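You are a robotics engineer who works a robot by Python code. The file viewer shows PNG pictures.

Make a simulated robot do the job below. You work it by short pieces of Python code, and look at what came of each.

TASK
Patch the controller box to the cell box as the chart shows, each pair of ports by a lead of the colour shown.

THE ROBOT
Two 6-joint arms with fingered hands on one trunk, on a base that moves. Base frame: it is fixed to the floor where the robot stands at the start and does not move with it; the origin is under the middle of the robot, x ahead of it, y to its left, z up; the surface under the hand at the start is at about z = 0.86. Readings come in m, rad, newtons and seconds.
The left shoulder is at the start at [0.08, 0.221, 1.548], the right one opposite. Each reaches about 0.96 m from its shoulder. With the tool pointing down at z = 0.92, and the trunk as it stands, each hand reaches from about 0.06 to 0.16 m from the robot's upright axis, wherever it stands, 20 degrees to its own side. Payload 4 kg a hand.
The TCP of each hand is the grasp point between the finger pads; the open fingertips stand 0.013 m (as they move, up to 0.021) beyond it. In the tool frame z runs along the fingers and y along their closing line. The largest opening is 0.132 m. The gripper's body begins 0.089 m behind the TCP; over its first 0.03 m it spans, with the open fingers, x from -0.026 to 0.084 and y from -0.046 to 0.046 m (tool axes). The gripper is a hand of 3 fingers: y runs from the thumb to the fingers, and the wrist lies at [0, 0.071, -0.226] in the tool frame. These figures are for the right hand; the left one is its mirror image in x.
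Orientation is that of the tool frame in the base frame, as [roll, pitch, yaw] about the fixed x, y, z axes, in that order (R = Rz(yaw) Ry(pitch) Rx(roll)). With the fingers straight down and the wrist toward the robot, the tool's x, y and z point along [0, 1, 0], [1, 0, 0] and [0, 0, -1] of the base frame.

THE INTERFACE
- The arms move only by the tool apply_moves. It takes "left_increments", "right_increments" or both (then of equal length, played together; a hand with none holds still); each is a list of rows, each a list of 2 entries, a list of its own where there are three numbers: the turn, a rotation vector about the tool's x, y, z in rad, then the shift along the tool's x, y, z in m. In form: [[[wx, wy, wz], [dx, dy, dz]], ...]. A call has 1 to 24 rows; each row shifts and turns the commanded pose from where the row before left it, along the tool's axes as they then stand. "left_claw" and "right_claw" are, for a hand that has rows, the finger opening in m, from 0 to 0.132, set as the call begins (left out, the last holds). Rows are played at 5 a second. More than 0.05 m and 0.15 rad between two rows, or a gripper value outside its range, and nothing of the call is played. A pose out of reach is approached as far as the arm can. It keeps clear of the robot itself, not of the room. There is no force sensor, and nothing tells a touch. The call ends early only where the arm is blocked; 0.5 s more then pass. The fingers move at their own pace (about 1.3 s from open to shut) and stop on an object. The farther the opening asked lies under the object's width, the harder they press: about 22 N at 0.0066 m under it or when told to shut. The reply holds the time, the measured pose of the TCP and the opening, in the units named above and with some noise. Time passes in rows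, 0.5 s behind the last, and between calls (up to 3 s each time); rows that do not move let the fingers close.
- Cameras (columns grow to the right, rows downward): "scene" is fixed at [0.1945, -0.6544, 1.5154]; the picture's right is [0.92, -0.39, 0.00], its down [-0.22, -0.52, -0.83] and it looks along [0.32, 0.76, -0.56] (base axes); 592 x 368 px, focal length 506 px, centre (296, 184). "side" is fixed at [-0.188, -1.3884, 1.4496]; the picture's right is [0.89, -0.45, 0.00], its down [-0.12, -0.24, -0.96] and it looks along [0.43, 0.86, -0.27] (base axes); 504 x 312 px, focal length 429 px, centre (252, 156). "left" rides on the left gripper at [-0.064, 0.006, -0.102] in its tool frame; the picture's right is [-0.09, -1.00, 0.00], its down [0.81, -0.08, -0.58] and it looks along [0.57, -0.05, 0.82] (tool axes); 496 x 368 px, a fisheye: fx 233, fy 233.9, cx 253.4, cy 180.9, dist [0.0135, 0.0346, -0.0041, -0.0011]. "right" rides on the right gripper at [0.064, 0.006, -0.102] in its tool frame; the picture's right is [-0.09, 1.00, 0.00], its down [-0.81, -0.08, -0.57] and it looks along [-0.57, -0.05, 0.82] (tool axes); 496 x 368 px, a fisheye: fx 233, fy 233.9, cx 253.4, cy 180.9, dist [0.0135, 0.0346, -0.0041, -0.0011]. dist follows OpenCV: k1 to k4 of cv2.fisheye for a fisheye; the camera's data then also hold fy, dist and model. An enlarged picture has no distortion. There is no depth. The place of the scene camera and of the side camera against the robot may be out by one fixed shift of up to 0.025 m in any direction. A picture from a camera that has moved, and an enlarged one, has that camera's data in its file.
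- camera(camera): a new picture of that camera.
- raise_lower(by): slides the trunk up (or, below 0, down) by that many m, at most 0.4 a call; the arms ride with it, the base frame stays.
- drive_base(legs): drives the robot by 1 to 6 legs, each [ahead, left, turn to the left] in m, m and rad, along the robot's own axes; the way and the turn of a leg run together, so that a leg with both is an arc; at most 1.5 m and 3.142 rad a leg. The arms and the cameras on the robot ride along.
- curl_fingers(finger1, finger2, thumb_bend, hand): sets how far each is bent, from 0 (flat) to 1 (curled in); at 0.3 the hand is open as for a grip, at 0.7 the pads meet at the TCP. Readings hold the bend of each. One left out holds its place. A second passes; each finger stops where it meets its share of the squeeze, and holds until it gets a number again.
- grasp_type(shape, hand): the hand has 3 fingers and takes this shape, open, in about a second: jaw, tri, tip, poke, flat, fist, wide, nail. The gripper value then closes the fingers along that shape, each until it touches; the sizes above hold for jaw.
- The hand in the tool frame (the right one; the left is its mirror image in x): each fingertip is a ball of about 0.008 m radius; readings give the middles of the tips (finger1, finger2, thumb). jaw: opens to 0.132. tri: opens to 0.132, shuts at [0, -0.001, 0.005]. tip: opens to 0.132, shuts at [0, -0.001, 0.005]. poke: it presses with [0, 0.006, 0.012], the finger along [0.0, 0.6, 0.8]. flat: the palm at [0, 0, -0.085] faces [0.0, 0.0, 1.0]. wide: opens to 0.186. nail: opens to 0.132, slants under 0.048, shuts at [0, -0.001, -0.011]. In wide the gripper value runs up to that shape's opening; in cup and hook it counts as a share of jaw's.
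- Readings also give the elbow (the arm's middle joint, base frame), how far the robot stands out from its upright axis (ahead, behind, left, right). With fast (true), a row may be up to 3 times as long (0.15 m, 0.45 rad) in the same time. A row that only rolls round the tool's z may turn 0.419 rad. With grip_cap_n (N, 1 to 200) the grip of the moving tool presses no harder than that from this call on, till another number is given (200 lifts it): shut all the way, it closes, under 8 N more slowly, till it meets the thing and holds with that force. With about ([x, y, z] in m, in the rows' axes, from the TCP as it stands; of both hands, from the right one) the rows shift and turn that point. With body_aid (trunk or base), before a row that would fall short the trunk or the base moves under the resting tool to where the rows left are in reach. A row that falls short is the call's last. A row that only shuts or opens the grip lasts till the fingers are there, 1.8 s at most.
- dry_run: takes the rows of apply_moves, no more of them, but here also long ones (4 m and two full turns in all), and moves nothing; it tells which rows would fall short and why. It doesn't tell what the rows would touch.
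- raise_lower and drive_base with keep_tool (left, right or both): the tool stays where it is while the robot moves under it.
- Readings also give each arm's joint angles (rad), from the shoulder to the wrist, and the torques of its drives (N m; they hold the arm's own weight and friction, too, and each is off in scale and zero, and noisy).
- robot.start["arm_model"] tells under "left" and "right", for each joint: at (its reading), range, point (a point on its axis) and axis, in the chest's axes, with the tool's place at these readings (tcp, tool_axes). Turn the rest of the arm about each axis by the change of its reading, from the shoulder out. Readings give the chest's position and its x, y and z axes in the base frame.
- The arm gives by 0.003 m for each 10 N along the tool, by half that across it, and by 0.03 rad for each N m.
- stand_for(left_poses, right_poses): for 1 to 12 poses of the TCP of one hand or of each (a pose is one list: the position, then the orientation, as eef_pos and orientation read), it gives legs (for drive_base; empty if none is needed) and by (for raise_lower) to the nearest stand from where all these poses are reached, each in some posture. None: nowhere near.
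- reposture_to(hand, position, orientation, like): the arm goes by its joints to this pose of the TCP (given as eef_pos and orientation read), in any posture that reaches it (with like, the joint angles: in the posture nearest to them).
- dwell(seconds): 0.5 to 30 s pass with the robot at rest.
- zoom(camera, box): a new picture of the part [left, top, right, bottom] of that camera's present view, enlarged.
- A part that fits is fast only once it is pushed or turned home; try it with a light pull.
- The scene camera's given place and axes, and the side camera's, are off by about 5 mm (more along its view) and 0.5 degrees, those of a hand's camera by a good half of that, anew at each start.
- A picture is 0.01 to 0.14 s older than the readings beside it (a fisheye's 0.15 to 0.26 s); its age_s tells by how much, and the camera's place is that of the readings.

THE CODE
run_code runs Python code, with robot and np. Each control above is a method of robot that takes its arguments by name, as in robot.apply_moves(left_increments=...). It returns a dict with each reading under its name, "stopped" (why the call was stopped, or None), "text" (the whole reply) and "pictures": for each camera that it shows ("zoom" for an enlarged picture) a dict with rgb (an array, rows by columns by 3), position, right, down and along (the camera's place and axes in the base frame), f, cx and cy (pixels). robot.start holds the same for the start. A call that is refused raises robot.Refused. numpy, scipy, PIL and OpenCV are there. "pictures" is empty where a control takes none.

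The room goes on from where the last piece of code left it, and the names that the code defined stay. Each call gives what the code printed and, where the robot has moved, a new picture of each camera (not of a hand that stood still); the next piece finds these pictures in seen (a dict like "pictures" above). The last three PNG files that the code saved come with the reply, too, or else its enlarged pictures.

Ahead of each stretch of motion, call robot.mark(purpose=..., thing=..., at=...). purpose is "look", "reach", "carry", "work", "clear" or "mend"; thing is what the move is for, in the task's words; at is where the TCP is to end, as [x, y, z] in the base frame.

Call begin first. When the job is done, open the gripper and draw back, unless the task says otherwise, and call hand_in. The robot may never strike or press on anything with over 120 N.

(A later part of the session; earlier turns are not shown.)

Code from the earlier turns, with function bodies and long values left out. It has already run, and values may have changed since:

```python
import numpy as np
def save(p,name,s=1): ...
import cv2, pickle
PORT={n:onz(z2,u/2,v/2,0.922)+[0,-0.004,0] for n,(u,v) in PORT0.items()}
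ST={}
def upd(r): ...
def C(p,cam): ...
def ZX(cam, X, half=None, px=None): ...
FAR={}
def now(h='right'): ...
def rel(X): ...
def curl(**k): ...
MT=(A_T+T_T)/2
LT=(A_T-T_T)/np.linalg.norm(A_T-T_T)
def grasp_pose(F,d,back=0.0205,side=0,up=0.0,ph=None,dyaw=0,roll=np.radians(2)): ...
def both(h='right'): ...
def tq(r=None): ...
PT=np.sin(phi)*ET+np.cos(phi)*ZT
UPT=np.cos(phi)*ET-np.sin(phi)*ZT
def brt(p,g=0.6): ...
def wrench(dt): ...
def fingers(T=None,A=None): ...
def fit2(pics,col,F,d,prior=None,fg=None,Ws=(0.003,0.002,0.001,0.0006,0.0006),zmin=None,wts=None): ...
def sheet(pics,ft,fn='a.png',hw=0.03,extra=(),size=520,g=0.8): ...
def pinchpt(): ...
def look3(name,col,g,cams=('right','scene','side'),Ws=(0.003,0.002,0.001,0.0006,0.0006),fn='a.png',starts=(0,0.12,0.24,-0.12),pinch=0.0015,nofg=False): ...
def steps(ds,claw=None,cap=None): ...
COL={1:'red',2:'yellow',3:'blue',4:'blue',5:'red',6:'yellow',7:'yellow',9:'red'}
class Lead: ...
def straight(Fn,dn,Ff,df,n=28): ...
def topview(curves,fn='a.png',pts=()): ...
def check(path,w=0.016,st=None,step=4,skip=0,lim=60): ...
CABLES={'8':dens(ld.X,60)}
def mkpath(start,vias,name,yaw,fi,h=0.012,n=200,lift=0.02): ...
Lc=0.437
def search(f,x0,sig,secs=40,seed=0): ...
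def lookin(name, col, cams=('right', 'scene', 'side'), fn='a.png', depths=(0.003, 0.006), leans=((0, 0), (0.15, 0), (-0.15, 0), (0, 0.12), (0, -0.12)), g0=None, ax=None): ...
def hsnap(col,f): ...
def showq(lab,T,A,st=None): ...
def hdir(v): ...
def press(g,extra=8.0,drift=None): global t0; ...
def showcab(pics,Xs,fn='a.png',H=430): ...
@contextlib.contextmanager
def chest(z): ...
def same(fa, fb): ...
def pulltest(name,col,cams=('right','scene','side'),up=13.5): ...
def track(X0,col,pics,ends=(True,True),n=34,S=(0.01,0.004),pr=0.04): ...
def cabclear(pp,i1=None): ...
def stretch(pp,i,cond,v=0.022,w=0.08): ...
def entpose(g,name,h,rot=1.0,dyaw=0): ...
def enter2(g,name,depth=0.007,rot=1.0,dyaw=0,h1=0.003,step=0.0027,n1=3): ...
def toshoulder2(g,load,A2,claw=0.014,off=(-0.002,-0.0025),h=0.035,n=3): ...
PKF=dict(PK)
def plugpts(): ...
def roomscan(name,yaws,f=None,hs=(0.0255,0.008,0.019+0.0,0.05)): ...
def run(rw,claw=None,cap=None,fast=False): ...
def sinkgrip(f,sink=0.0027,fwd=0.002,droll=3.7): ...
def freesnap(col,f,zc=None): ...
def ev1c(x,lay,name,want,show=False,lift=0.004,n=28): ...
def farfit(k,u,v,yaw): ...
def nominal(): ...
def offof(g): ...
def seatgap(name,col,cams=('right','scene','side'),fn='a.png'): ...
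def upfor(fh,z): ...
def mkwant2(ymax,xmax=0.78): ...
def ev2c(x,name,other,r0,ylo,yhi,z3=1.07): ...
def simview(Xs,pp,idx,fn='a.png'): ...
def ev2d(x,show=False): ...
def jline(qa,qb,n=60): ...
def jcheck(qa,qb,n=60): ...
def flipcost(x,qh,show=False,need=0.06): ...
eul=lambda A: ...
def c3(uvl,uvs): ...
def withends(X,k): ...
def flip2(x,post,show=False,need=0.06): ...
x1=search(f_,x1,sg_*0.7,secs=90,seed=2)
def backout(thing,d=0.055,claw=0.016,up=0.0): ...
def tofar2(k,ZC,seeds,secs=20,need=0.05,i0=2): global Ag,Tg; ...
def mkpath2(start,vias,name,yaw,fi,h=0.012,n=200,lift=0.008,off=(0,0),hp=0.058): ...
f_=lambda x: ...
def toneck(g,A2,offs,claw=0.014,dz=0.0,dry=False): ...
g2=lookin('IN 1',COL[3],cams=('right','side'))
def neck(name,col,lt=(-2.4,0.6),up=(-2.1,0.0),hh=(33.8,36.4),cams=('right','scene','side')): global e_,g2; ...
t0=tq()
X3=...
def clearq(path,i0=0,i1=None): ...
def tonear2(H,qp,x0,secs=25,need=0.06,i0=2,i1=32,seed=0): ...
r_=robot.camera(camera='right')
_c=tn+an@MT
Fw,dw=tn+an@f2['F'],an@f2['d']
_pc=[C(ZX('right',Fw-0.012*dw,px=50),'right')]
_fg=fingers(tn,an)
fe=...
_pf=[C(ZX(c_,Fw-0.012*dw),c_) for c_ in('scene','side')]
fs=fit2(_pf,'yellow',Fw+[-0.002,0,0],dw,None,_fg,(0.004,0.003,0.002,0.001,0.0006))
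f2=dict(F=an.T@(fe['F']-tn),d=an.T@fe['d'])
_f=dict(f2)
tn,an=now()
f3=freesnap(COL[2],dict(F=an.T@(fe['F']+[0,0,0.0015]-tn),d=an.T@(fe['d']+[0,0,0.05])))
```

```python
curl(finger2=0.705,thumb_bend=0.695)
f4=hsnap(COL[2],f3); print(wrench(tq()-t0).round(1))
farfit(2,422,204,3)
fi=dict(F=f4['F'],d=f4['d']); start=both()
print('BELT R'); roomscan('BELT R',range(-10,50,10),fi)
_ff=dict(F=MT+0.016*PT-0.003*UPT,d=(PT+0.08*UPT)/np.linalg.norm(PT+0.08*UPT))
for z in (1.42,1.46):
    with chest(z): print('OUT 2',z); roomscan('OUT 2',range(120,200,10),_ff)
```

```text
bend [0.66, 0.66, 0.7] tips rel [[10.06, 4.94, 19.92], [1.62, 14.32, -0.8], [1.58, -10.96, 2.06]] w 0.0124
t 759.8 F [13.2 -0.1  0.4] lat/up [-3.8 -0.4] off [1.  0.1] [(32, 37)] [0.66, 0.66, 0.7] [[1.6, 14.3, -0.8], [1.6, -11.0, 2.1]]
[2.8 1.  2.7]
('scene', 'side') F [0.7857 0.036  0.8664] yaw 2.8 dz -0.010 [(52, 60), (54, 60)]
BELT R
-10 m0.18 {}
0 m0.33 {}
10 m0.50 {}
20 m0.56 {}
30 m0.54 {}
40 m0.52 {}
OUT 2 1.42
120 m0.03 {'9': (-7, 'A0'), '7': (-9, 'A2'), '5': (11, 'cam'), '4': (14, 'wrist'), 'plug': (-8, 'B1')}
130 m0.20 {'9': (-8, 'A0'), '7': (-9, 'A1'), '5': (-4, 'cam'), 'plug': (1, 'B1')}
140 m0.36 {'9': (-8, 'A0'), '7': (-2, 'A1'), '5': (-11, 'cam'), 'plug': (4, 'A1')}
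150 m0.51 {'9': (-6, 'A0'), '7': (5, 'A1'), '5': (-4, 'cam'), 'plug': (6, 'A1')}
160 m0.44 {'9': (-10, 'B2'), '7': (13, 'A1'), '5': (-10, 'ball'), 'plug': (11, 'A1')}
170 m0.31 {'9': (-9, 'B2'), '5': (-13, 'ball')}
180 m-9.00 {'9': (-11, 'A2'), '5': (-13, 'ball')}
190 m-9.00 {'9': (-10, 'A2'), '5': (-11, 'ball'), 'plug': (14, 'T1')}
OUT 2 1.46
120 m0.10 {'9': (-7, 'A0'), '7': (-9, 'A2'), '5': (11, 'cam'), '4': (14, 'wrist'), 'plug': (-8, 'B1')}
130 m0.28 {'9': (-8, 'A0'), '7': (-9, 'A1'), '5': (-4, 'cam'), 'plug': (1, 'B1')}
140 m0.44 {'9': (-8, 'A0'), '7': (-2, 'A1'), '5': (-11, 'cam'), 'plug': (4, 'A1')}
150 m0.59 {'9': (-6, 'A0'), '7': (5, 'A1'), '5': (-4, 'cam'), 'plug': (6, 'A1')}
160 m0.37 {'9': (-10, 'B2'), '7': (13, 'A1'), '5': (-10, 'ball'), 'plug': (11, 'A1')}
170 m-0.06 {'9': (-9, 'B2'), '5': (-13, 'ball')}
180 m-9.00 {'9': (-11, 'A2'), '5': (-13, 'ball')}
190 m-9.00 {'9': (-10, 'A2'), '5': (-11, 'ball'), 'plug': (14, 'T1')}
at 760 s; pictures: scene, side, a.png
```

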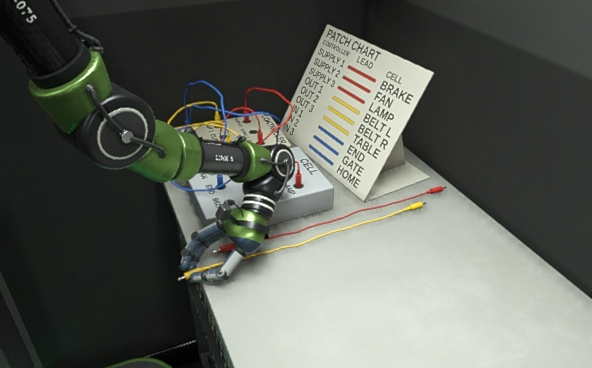

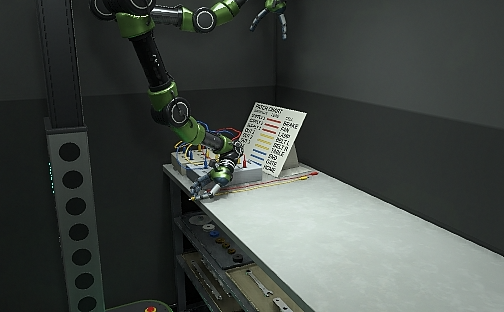

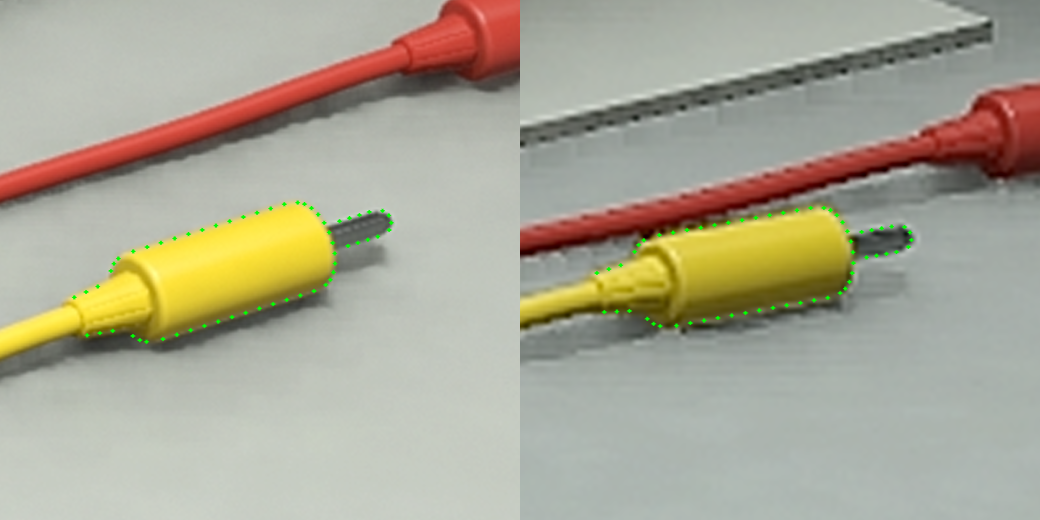

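```python
Fw,dw=start[0]+start[1]@fi['F'],start[1]@fi['d']
lay=Lead(straight(Fw,dw,FAR[2]['F'],FAR[2]['d']),Lg=0.11,wp=0.3,mu=0.5,L=Lc)
want=mkwant2(-0.035)
x0=x1.copy(); x0[1]+=0.01; x0[7]+=0.01; x0[13]-=0.01; x0[18:24]=[0.41,0.14,1.03,22,42,-15]; x0[-1]=5
_=ev1c(x0,lay,'BELT R',want,show=True)
sg_=np.r_[np.tile([0.012,0.015,0.008,6,6,8],4),1.5]
f_=lambda x:ev1c(x,lay,'BELT R',want)+max(0,x[-1]-15)+max(0,0-x[-1])
x1=search(f_,x0,sg_,secs=130); Xs=ev1c(x1,lay,'BELT R',want,show=True)
pp=mkpath(start,x1[:-1].reshape(-1,6),'BELT R',x1[-1],fi,lift=0.004); print(check(pp)); print(cabclear(pp)[::10].round(0))
```

```text
cost 68.6 pen 0.1 land 36.0 rows 25 far [0.688 0.01  0.866] yaw 20
 Mp [ 7 12 13 14 14 15 16 19 16 13 11  8  7  8 11 15 17 16 12  9  7  6  7  7  8  9  9  5  2] 
 My [  0   6  10  13  16  19  21  22   4  -6 -12 -16 -18 -19 -20 -21 -22 -25 -28 -30 -31 -31 -32 -32 -33 -33 -33 -31 -30] 
 ax [  40  -20  -16  -14  -12   -9   -6   -1   24   31   33   35   36   37   39   42   45   46   46   46   47   49   53   56   58   60   61   59 -111]
[[  0.248  -0.258   0.89  -13.62   80.191 -11.48 ]
 [  0.323  -0.143   0.884  -9.274  62.346 -35.092]
 [  0.399  -0.016   0.989  -9.772  37.221  -7.196]
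 [  0.41    0.14    1.03   22.     42.    -15.   ]] 5.0
evals 468 cost 31.1
cost 31.1 pen 0.0 land 0.0 rows 27 far [ 0.653 -0.055  0.866] yaw -43
 Mp [ 7 12 12 13 14 15 16 18 16 13  9  5  3  4  5  5  5  3  3  4  7 11 14 16 20 26 24 16  9] 
 My [  0   7  11  15  18  21  24  25   5 -10 -17 -20 -21 -22 -24 -27 -29 -30 -30 -31 -29 -26 -20 -15  -9  -1   3   6   7] 
 ax [  40  -19  -16  -14  -12   -9   -5   -1   22   34   39   41   40   40   42   45   47   47   48   49   49   49   49   50   51   54   53   48 -122]
[[  0.24   -0.3     0.896 -19.037  83.281 -19.911]
 [  0.328  -0.144   0.889  -9.794  50.642 -18.631]
 [  0.403  -0.043   0.987  22.321  31.838  -2.312]
 [  0.403   0.188   1.03   24.618  41.614   0.961]] 1.0
margin (0.04, 4, 5) body 0.07 dq 0.13 rows 29 qend [-0.88 -0.24  1.85 -0.88 -1.61 -1.01] {'cell': (15, 'A2', 0), 'table': (-1, 'T0', 0), 'cab8': (-7, 'wrist', 0), 'cab9': (36, 'wrist', 0), 'cab5': (35, 'wrist', 0), 'cab4': (29, 'A1', 152), 'cab3': (9, 'A0', 156)}
[ -7.  65. 146. 230. 313. 396. 377. 329. 280. 240. 213. 184. 142.  96.  64.  10.  10.  17.  25.  33.]
at 760 s; pictures: none, as the robot has not moved
```

```python
for z in (1.45,):
    with chest(z):
        for F_,yw in (((0.688,0.01),20),((0.69,0.0),0),((0.68,-0.02),-15),((0.67,-0.04),-30),((0.653,-0.055),-43),((0.67,0.0),40)):
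            _T,_A=grasp_pose([*F_,0.866],[np.cos(np.radians(yw)),np.sin(np.radians(yw)),0],**PKF); showq(str(yw),_T,_A); print('     ',check([(_T+[0,0,0.02],_A),(_T,_A)],step=1,lim=25).split('] ')[-1])
```

```text
20                     F [ 0.14  0.18  1.25 -2.17  1.25 -3.05] m-0.05 b0.20  N [ 0.14  0.18  1.25  0.97 -1.25  0.09] m0.76 b0.20
      {'table': (-1, 'T0', 1)}
0                      F [ 0.01  0.08  1.38 -2.28  0.88 -2.7 ] m0.30 b0.17  N [ 0.01  0.08  1.38  0.86 -0.88  0.44] m1.03 b0.17
      {'table': (-1, 'T0', 1)}
-15                    F [-0.08  0.03  1.43 -2.52  0.65 -2.32] m0.34 b0.15  N [-0.08  0.03  1.43  0.62 -0.65  0.82] m1.08 b0.15
      {'table': (-1, 'T0', 1)}
-30                    F [-0.17  0.04  1.43 -3.    0.51 -1.72] m-0.13 b0.15  N [-0.17  0.04  1.43  0.15 -0.51  1.42] m1.08 b0.15
      {'table': (-1, 'T0', 1)}
-43                    F [-0.25  0.06  1.41  2.79  0.54 -1.11] m0.07 b0.16  N [-0.25  0.06  1.41 -0.35 -0.54  2.03] m0.97 b0.16
      {'cell': (18, 'ball', 1), 'table': (-1, 'T0', 1)}
40                     F [ 0.26  0.33  1.04 -2.2   1.59  2.91] m0.09 b0.25  N [ 0.26  0.33  1.04  0.94 -1.59 -0.23] m0.42 b0.25
      {'table': (-1, 'T0', 1)}
at 760 s; pictures: none, as the robot has not moved
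```

```python
want=lambda F,yw:400*max(0,F[1]-0.005)+300*max(0,F[0]-0.76)+0.3*max(0,yw-10)+0.2*max(0,-45-yw)
x0=np.r_[0.248,-0.258,0.89,-13.6,80,-11.5, 0.323,-0.143,0.886,-9.3,60,-30, 0.39,-0.016,0.985,5,35,-7, 0.39,0.125,1.02,15,25,0, 5]
f_=lambda x:ev1c(x,lay,'BELT R',want)+max(0,x[-1]-15)+max(0,2-x[-1])+400*max(0,x[19]-0.145)
x1=search(f_,x0,sg_,secs=120,seed=1); Xs=ev1c(x1,lay,'BELT R',want,show=True)
pp=mkpath(start,x1[:-1].reshape(-1,6),'BELT R',x1[-1],fi,lift=0.004); print(check(pp)); print(cabclear(pp)[::10].round(0))
topview([(Xs[i],(200,150,0)) for i in (0,7,14,20,-1)]+[(np.array([t for t,_ in pp]),(0,0,0))])
```

```text
evals 451 cost 30.5
cost 30.5 pen 0.0 land 0.0 rows 23 far [ 0.696 -0.     0.866] yaw 7
 Mp [ 7 12 13 14 15 17 18 20 21 18 11  8  7  7  7  7  8  9 11 12 12 16 21 23 22 16  8  4  1] 
 My [  0   5   8  10  12  13  15  15  16   6  -8 -14 -17 -18 -19 -21 -22 -23 -24 -26 -26 -27 -23 -21 -16 -19 -29 -29 -29] 
 ax [  40  -20  -17  -17  -16  -16  -15  -14  -12    9   26   32   34   37   39   41   42   44   46   49   52   55   57   58   56   55   59   58 -111]
[[  0.27   -0.299   0.915   7.858  89.379  -8.169]
 [  0.304  -0.115   0.88  -10.769  67.059 -27.687]
 [  0.374   0.005   0.944   7.481  39.19    3.007]
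 [  0.381   0.139   1.035  25.454  20.337  29.773]] 6.0
margin (0.05, 4, 5) body 0.06 dq 0.10 rows 25 qend [-0.86 -0.27  1.87 -0.88 -1.53 -1.07] {'cell': (15, 'A2', 0), 'table': (-1, 'T0', 0), 'cab8': (-7, 'wrist', 0), 'cab9': (36, 'wrist', 0), 'cab5': (35, 'wrist', 0), 'cab3': (29, 'A1', 199)}
[ -7.  54. 124. 194. 264. 335. 405. 378. 330. 281. 237. 200. 166. 136. 114.  92.  63.  50.  45.  40.]
at 760 s; pictures: a.png
```

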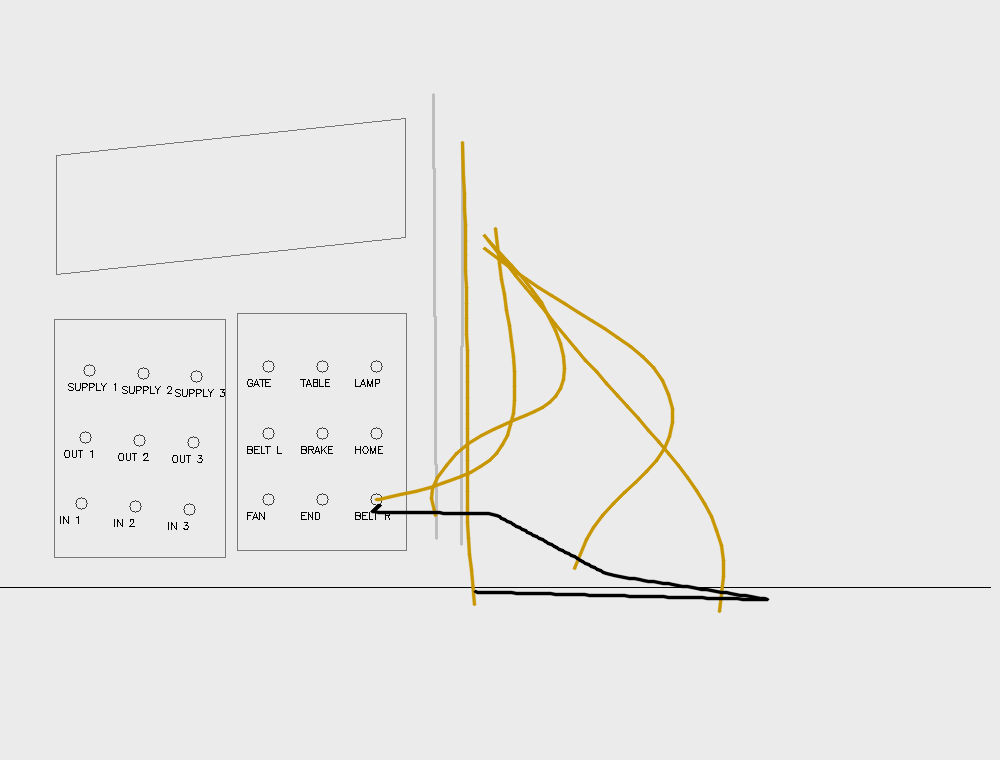

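```python
robot.mark(purpose='carry',thing='yellow lead: near plug to BELT R',at=pp[-1][0].tolist())
j=stretch(pp,0,lambda T:np.arange(len(T))>=108,v=0.03,w=0.09)
f5=hsnap(COL[2],f4); same(f4,f5)
```

```text
at 108 [0.3353, -0.0823, 0.9136] 22 rows
t 764.7 F [13.1  0.5  0.5] lat/up [-2.5  2.7] off [0.7 0.6] [(31, 34)] [0.66, 0.67, 0.7] [[1.6, 14.3, -0.8], [1.6, -11.0, 2.1]]
moved in view: face [0.6 0.2] tail [-0.5  0.7]
at 765 s; pictures: scene, right, side, 3316_zoom.png
```

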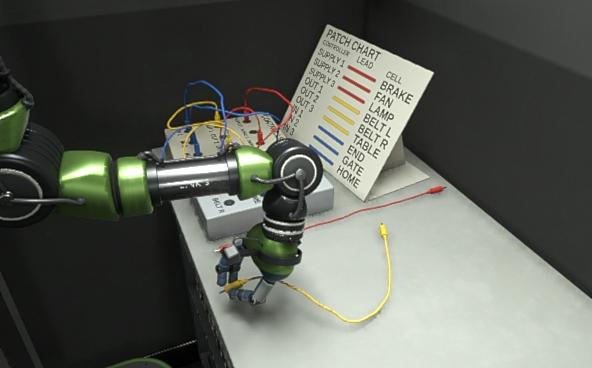

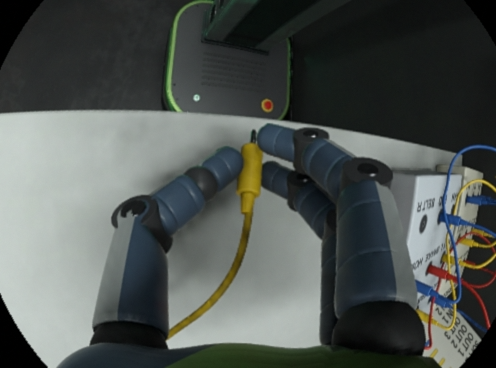

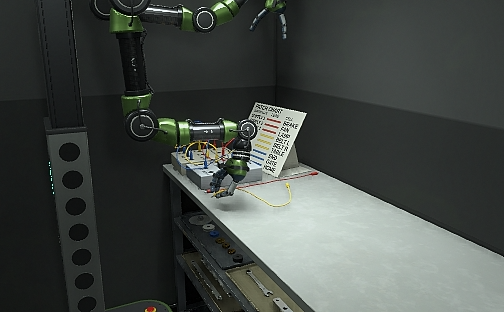

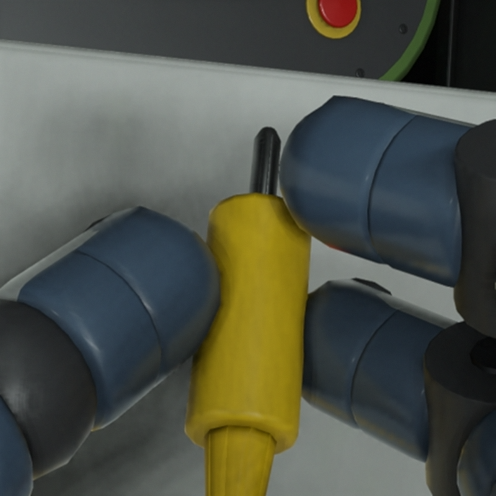

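```python
j=stretch(pp,j,lambda T:np.arange(len(T))>=199,v=0.028,w=0.09)
f6=hsnap(COL[2],f5); same(f5,f6)
if j==199: g=look3('BELT R',COL[2],f6)
```

```text
at 199 [0.3883, 0.1276, 0.9608] 20 rows
t 769.1 F [13.4  0.5  0.1] lat/up [-2.6  3.7] off [0.6 1.3] [(31, 33)] [0.66, 0.67, 0.7] [[1.6, 14.3, -0.8], [1.6, -11.0, 2.1]]
moved in view: face [-0.1  0. ] tail [-0.2  0.1]
right 2 discs [-0.5 -2.1  0.2  0.7 -0.7  0.2] rms 0.01
scores [np.float32(62.6), np.float32(62.6), np.float32(62.6), np.float32(62.6)]
BELT R tip-port [-2.37 -0.23 11.92] lean deg [-5.3  0.5] [(22, 31), (10, 16), (28, 36)] sd [0.04 0.04 0.05] | in hand [12.95  0.33  1.1 ] [-2.7  4.5] pinch over face 11.4 off [0.8 0.4] hand-read [-0.2 -0.5 -1.3]
at 769 s; pictures: scene, right, side, a.png
```

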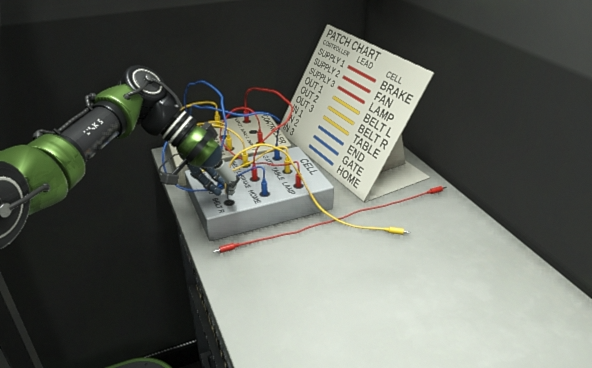

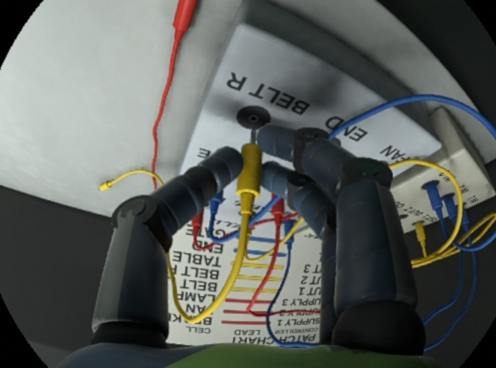

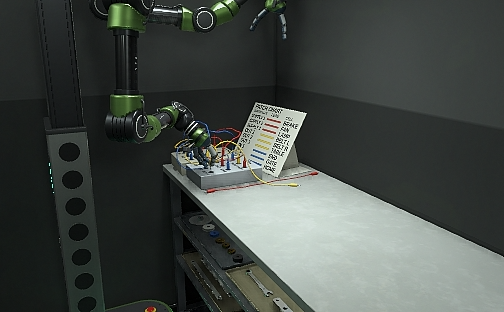

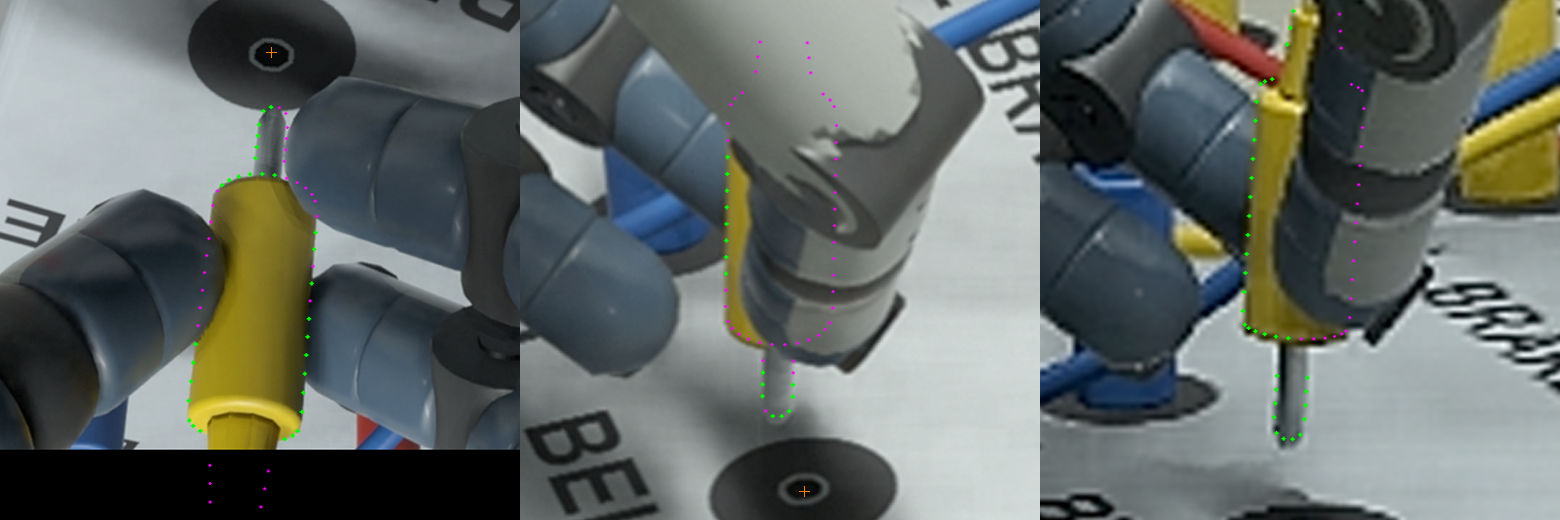

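```python
E_=entpose(g,'BELT R',-0.008,0.9); showq('entry',*E_)
robot.mark(purpose='work',thing='yellow lead plug into BELT R',at=E_[0].tolist())
t0=tq(); enter2(g,'BELT R',depth=0.008,rot=0.9); w_=wrench(tq()-t0); print(w_.round(1))
g1=lookin('BELT R',COL[2])
```

```text
entry                  F [-0.9  -0.28  1.8   2.19  1.48  2.19] m0.53 b0.08  N [-0.9  -0.28  1.8  -0.95 -1.48 -0.95] m0.53 b0.08
[-0.7  1.3  4.9]
right 0 discs [0. 0. 0. 0. 0. 0.] rms None
BELT R gap 8.3 lean [-1.5  0.1] [(30, 43), (7, 12), (16, 28)] score 66 pinch over face 10.0 off [ 1.3 -2.1] tips [[1.2, 12.2, -1.8], [0.6, -13.4, -0.1]] [0.67, 0.69, 0.68]
at 771 s; pictures: scene, right, side, a.png
```

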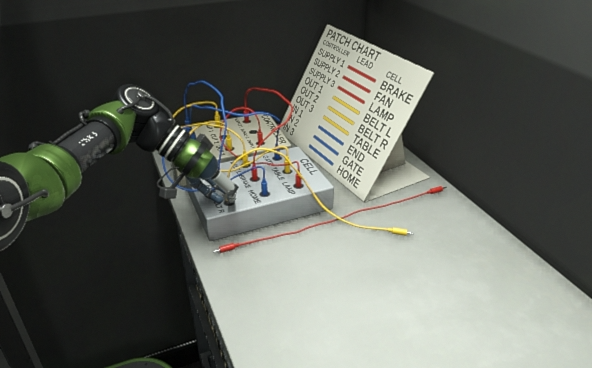

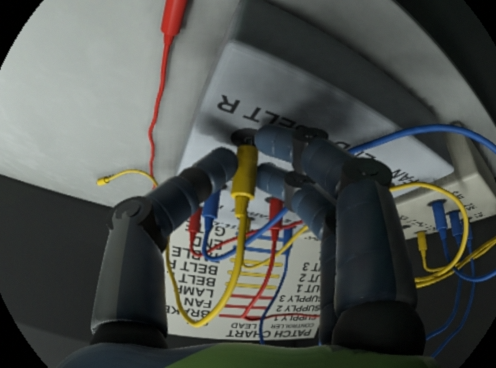

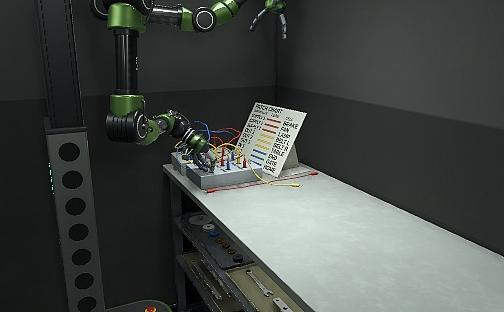

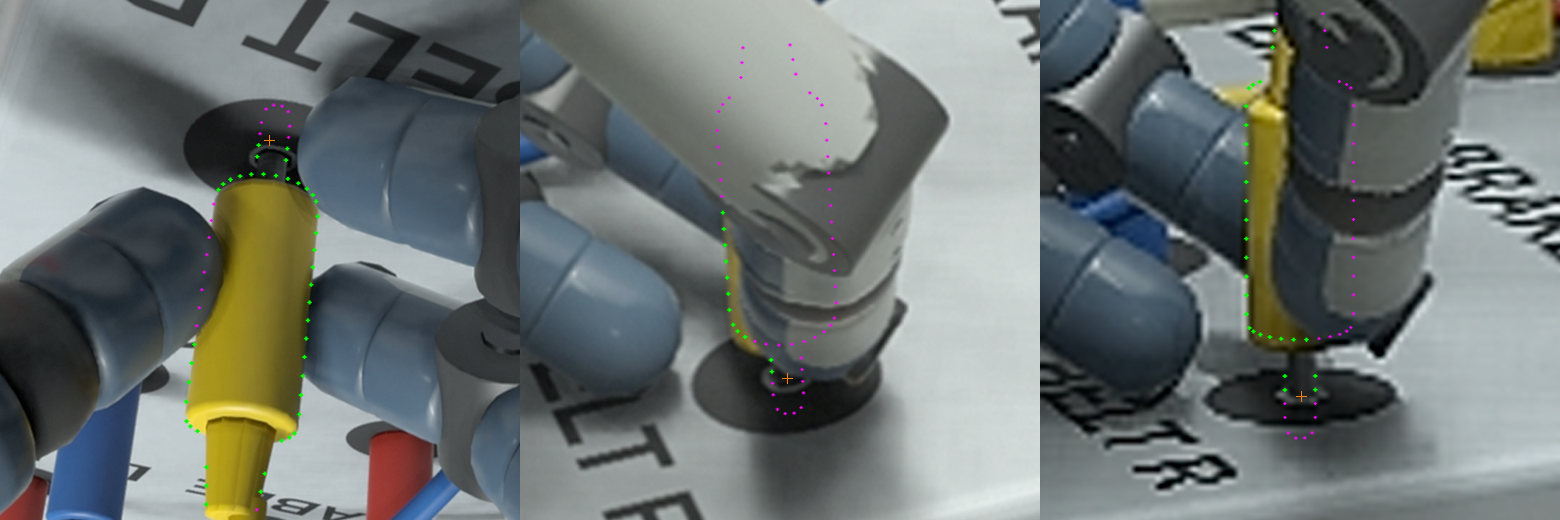

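```python
T,A=both(); _g=dict(hand=(T,A)); _m=T+A@pinchpt()[0]; _F=_m-A@(0.0008*LT+0.0*UPT)-[0,0,0.0115]; _d=np.array([-0.03,0.025,-1]); _g['d']=_d/np.linalg.norm(_d); _g['F']=_F
toshoulder2(_g,4.5,nominal(),off=(-0.001,-0.001),h=0.0352)
ok_=neck('BELT R',COL[2],up=(-1.9,0.4))
```

```text
shift [ 2.9 -3.  25.3]
right 2 discs [-0.4 -1.4 -0.4  0.5 -0.1 -0.1] rms 0.17
BELT R gap 6.6 lean [-1.3  1.3] [(32, 36), (26, 37), (30, 43)] score 110 pinch over face 33.6 off [-1.6 -2. ] tips [[1.7, 17.7, 1.0], [0.9, -16.5, -0.8]] [0.66, 0.65, 0.67]
not closed
at 773 s; pictures: scene, right, side, a.png
```

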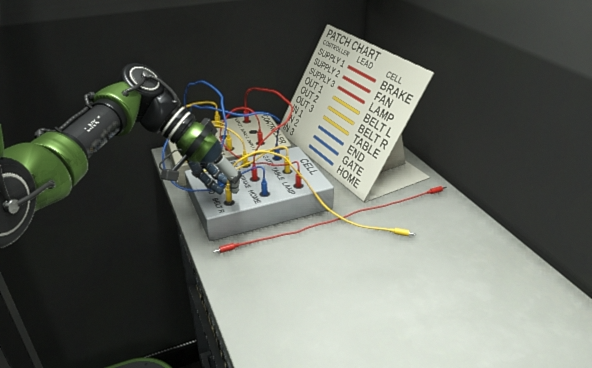

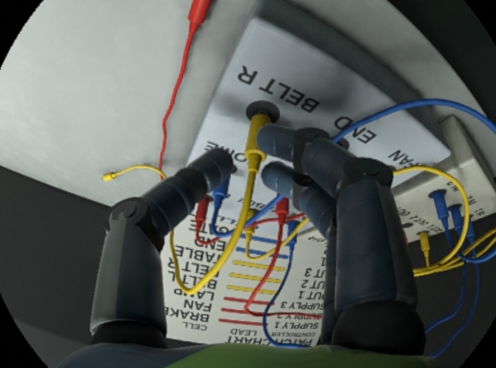

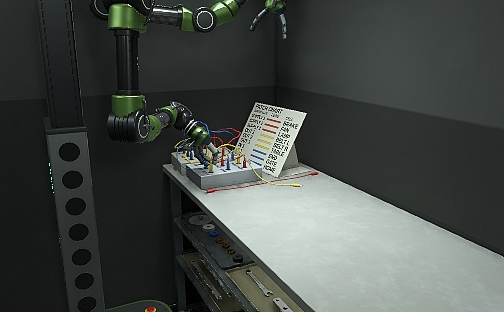

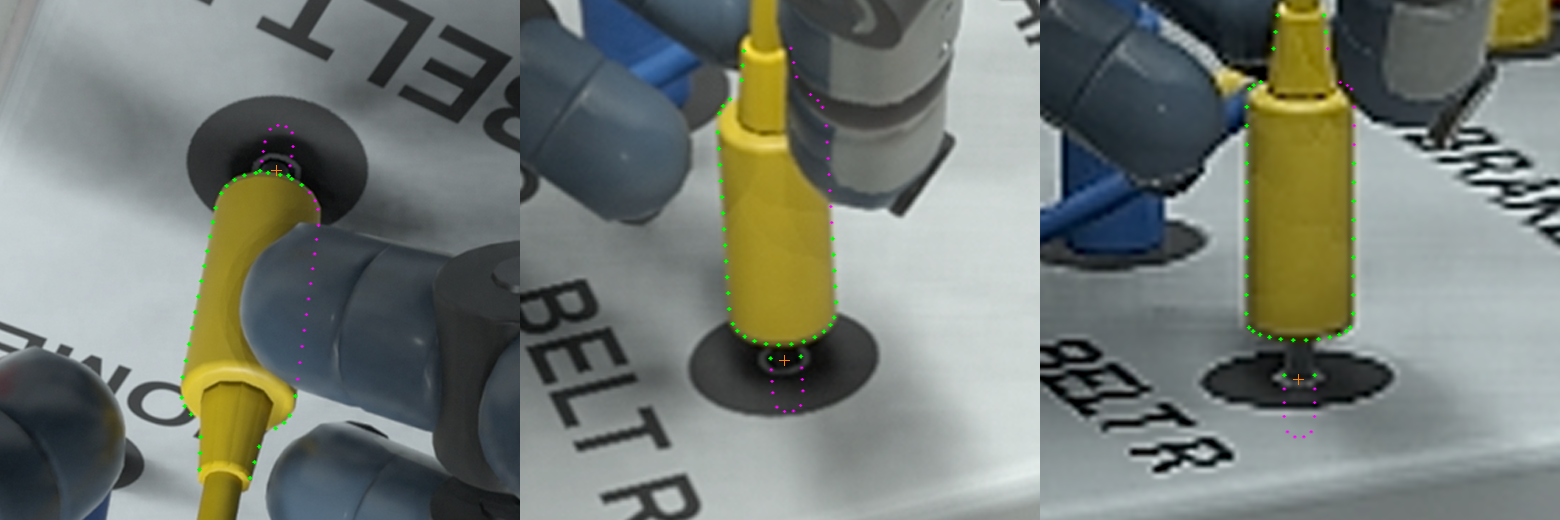

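```python
_d=0.9*hdir(LT)+1.5*hdir(UPT)+np.array([0,0,1.7]); steps([tuple(_d)])
ok_=neck('BELT R',COL[2],up=(-1.8,0.5))
```

```text
right 2 discs [-0.4 -1.6 -0.5  0.6 -0.1 -0.1] rms 0.02
BELT R gap 6.6 lean [-1.2  1.4] [(32, 36), (27, 38), (29, 42)] score 110 pinch over face 36.4 off [-1.9 -0.6] tips [[-0.2, 16.7, 0.5], [0.9, -16.5, -0.8]] [0.66, 0.66, 0.67]
bend [0.66, 0.69, 0.71] tips rel [[9.79, 6.41, 20.69], [0.5, 11.2, -1.85], [0.52, -8.18, 3.39]] w 0.0095
right 2 discs [ 0.2 -1.5 -0.4  0.5  0.1  0. ] rms 0.14
BELT R gap 6.7 lean [-2.5  0.9] [(23, 23), (21, 32), (27, 37)] score 86 pinch over face 36.4 off [0.3 1.4] tips [[0.5, 11.2, -1.8], [0.5, -8.2, 3.4]] [0.66, 0.69, 0.71]
closed; to axis [-1.8  0.9] LT 1.1 UPT 1.7
at 775 s; pictures: scene, side, a.png
```

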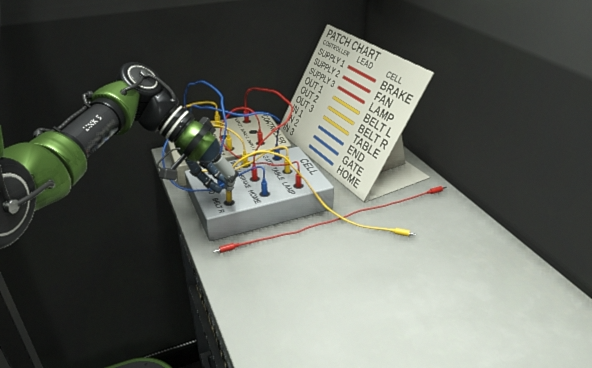

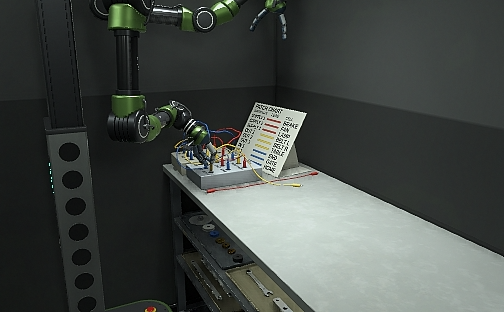

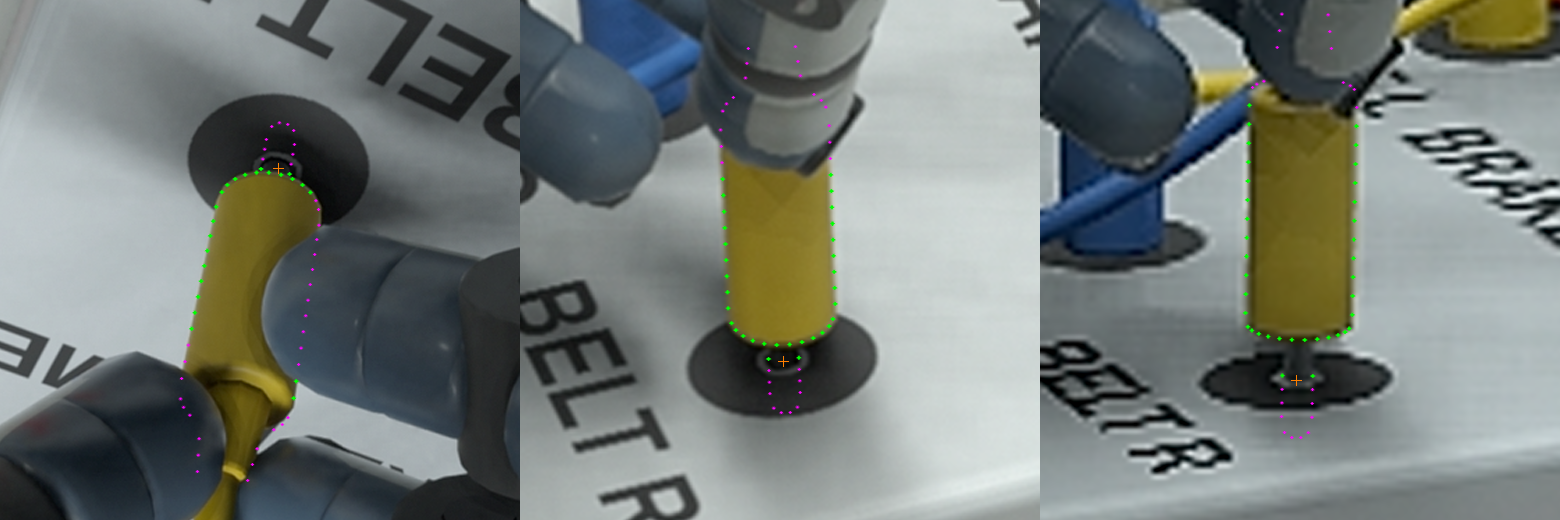

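```python
press(g2,extra=9.0,drift=0.9*hdir(LT)+0.3*hdir(UPT))
sg=seatgap('BELT R',COL[2])
```

```text
drift [-0.4  0.9  0. ] force [-0.8  0.   8.8] [0.66, 0.69, 0.72] [[-1.0, 12.2, -0.6], [0.5, -8.2, 3.4]]
right 1 discs [-0.3 -1.4 -0.3  0.5 -0.1 -0. ] rms 0.0
BELT R gap 0.1 lean [-2.1  0.1] [(19, 22), (27, 27), (23, 31)]
at 777 s; pictures: scene, right, side, a.png
```

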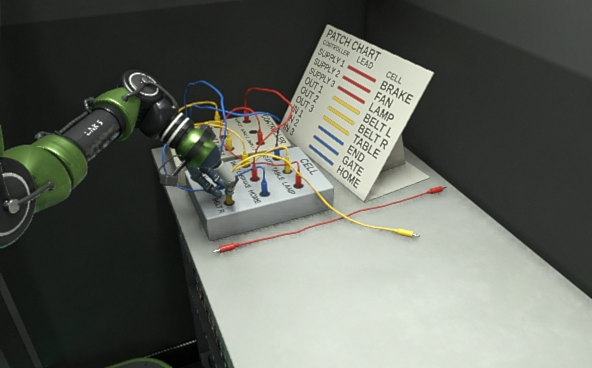

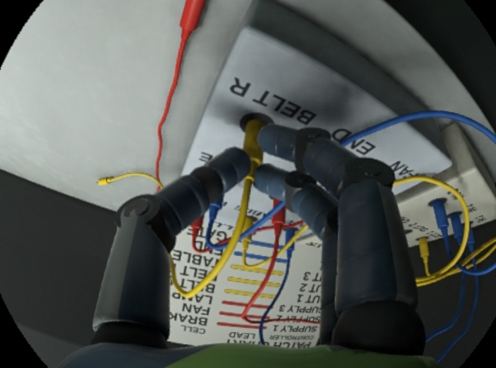

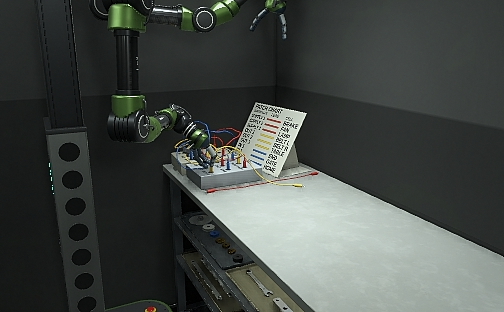

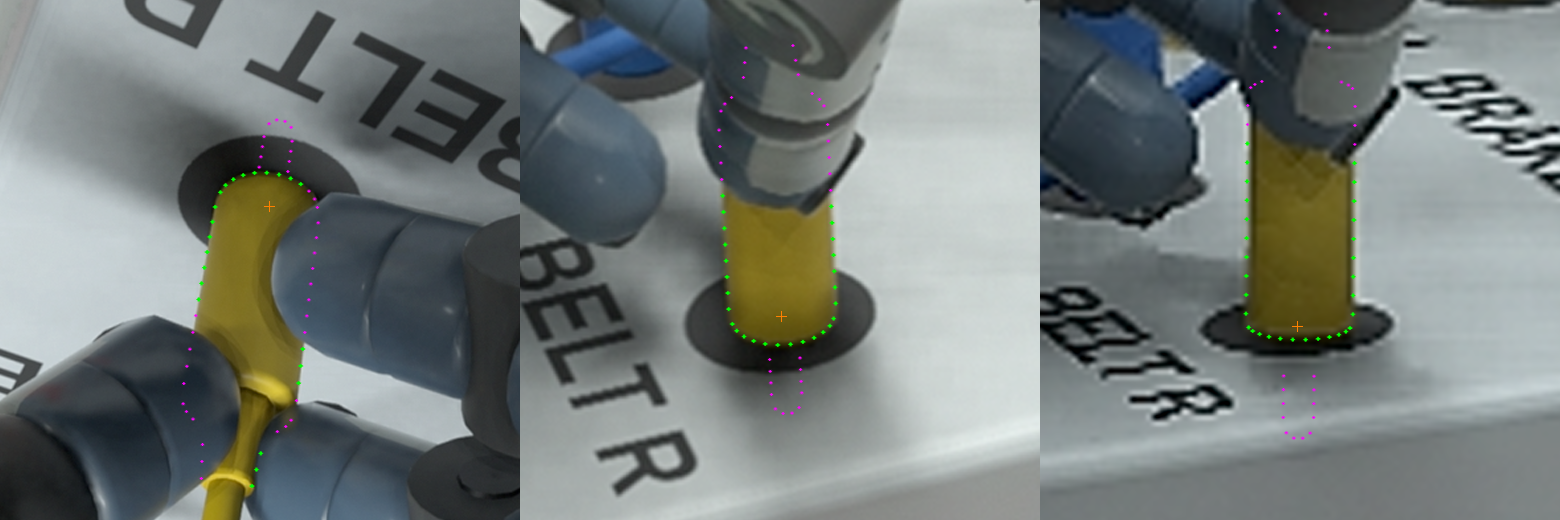

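```python
sg=pulltest('BELT R',COL[2])
T,A=both(); print(check([(T,A),(T-A[:,2]*0.03,A),(T-A[:,2]*0.055,A)],step=1,lim=30))
```

```text
pull [ 0.  -0.6 -2.3] [0.66, 0.67, 0.71] [[1.6, 14.4, -1.0], [0.2, -5.3, 4.3]]
right 2 discs [ 0.1 -2.2 -0.6  0.8  0.1 -0. ] rms 0.23
BELT R gap 0.1 lean [-1.2 -1. ] [(26, 30), (34, 36), (33, 42)]
margin (0.31, 2, 5) body 0.07 dq 0.10 rows 2 qend [-0.94 -0.29  2.03 -0.94 -1.7  -1.18] {'cell': (23, 'B0', 0), 'cab8': (26, 'A0', 0), 'cab3': (28, 'A1', 0)}
at 778 s; pictures: scene, right, side, a.png
```

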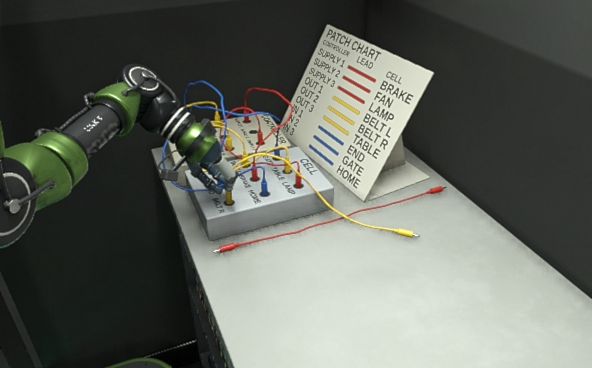

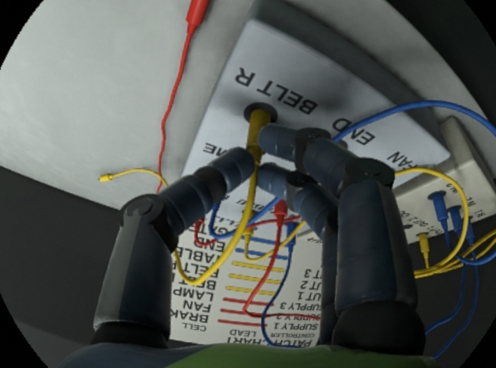

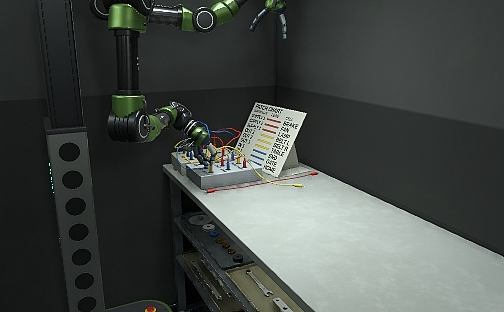

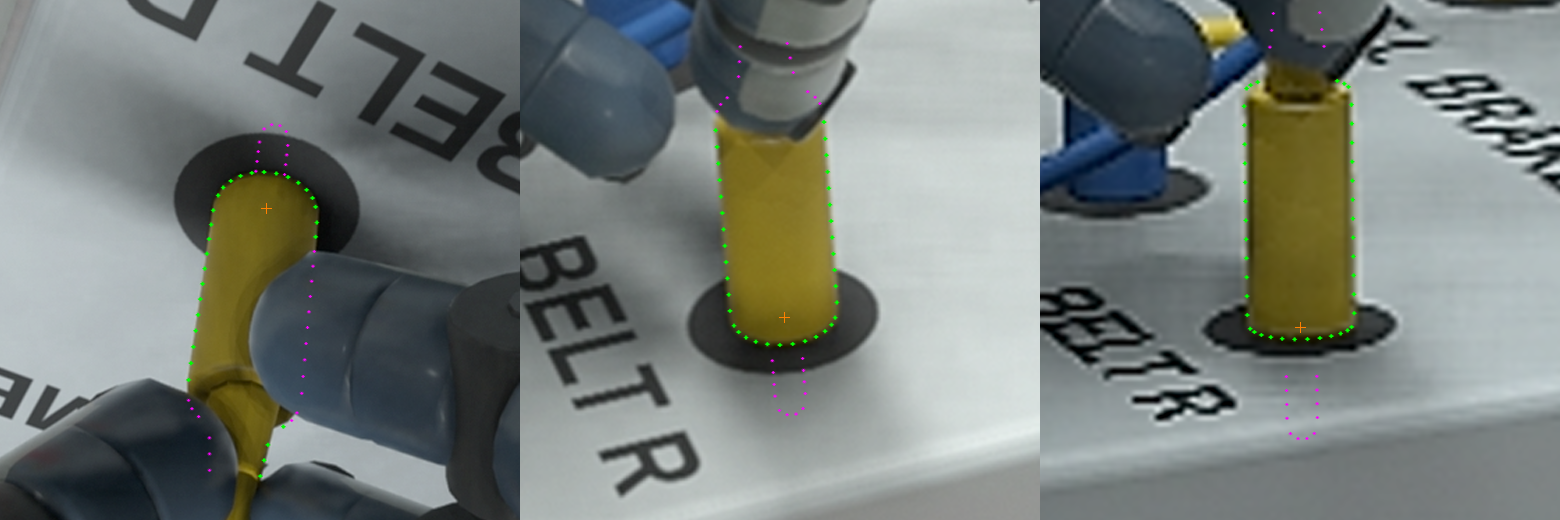

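```python
backout('yellow lead plug in BELT R',0.055)
farfit(2,413,234,-35)
pv2=[C(ZX('scene',[0.55,0.06,0.93],px=135),'scene'),C(ZX('left',[0.55,0.06,0.93],px=70),'left'),C(ZX('side',[0.55,0.06,0.93],px=75),'side')]
X0=X3*0; X0=CABLES['3']*0
_a=PORT['BELT R']+[0,0,0.038]; _b=FAR[2]['F']-0.039*FAR[2]['d']
X0=np.array([_a,_a+[0.005,-0.002,0.04],_a+[0.04,-0.02,0.07],_a+[0.09,-0.05,0.06],_a+[0.13,-0.075,0.0],_a+[0.17,-0.1,-0.06],_b+[-0.06,0.025,0.003],_b])
X2=track(X0,'yellow',pv2,ends=(True,False),S=(0.02,0.01,0.004)); showcab(pv2,[X2],fn='b.png'); print(X2[::3].round(3))
```

```text
('scene', 'side') F [ 0.7124 -0.0414  0.8666] yaw -43.8 dz -0.005 [(43, 60), (42, 60)]
[[ 0.395  0.132  0.957]
 [ 0.405  0.133  0.993]
 [ 0.434  0.127  1.015]
 [ 0.471  0.121  1.017]
 [ 0.505  0.115  0.999]
 [ 0.53   0.106  0.97 ]
 [ 0.554  0.103  0.939]
 [ 0.577  0.091  0.907]
 [ 0.601  0.071  0.881]
 [ 0.628  0.044  0.866]
 [ 0.656  0.014  0.863]
 [ 0.684 -0.014  0.867]]
at 780 s; pictures: scene, right, side, a.png, b.png
```

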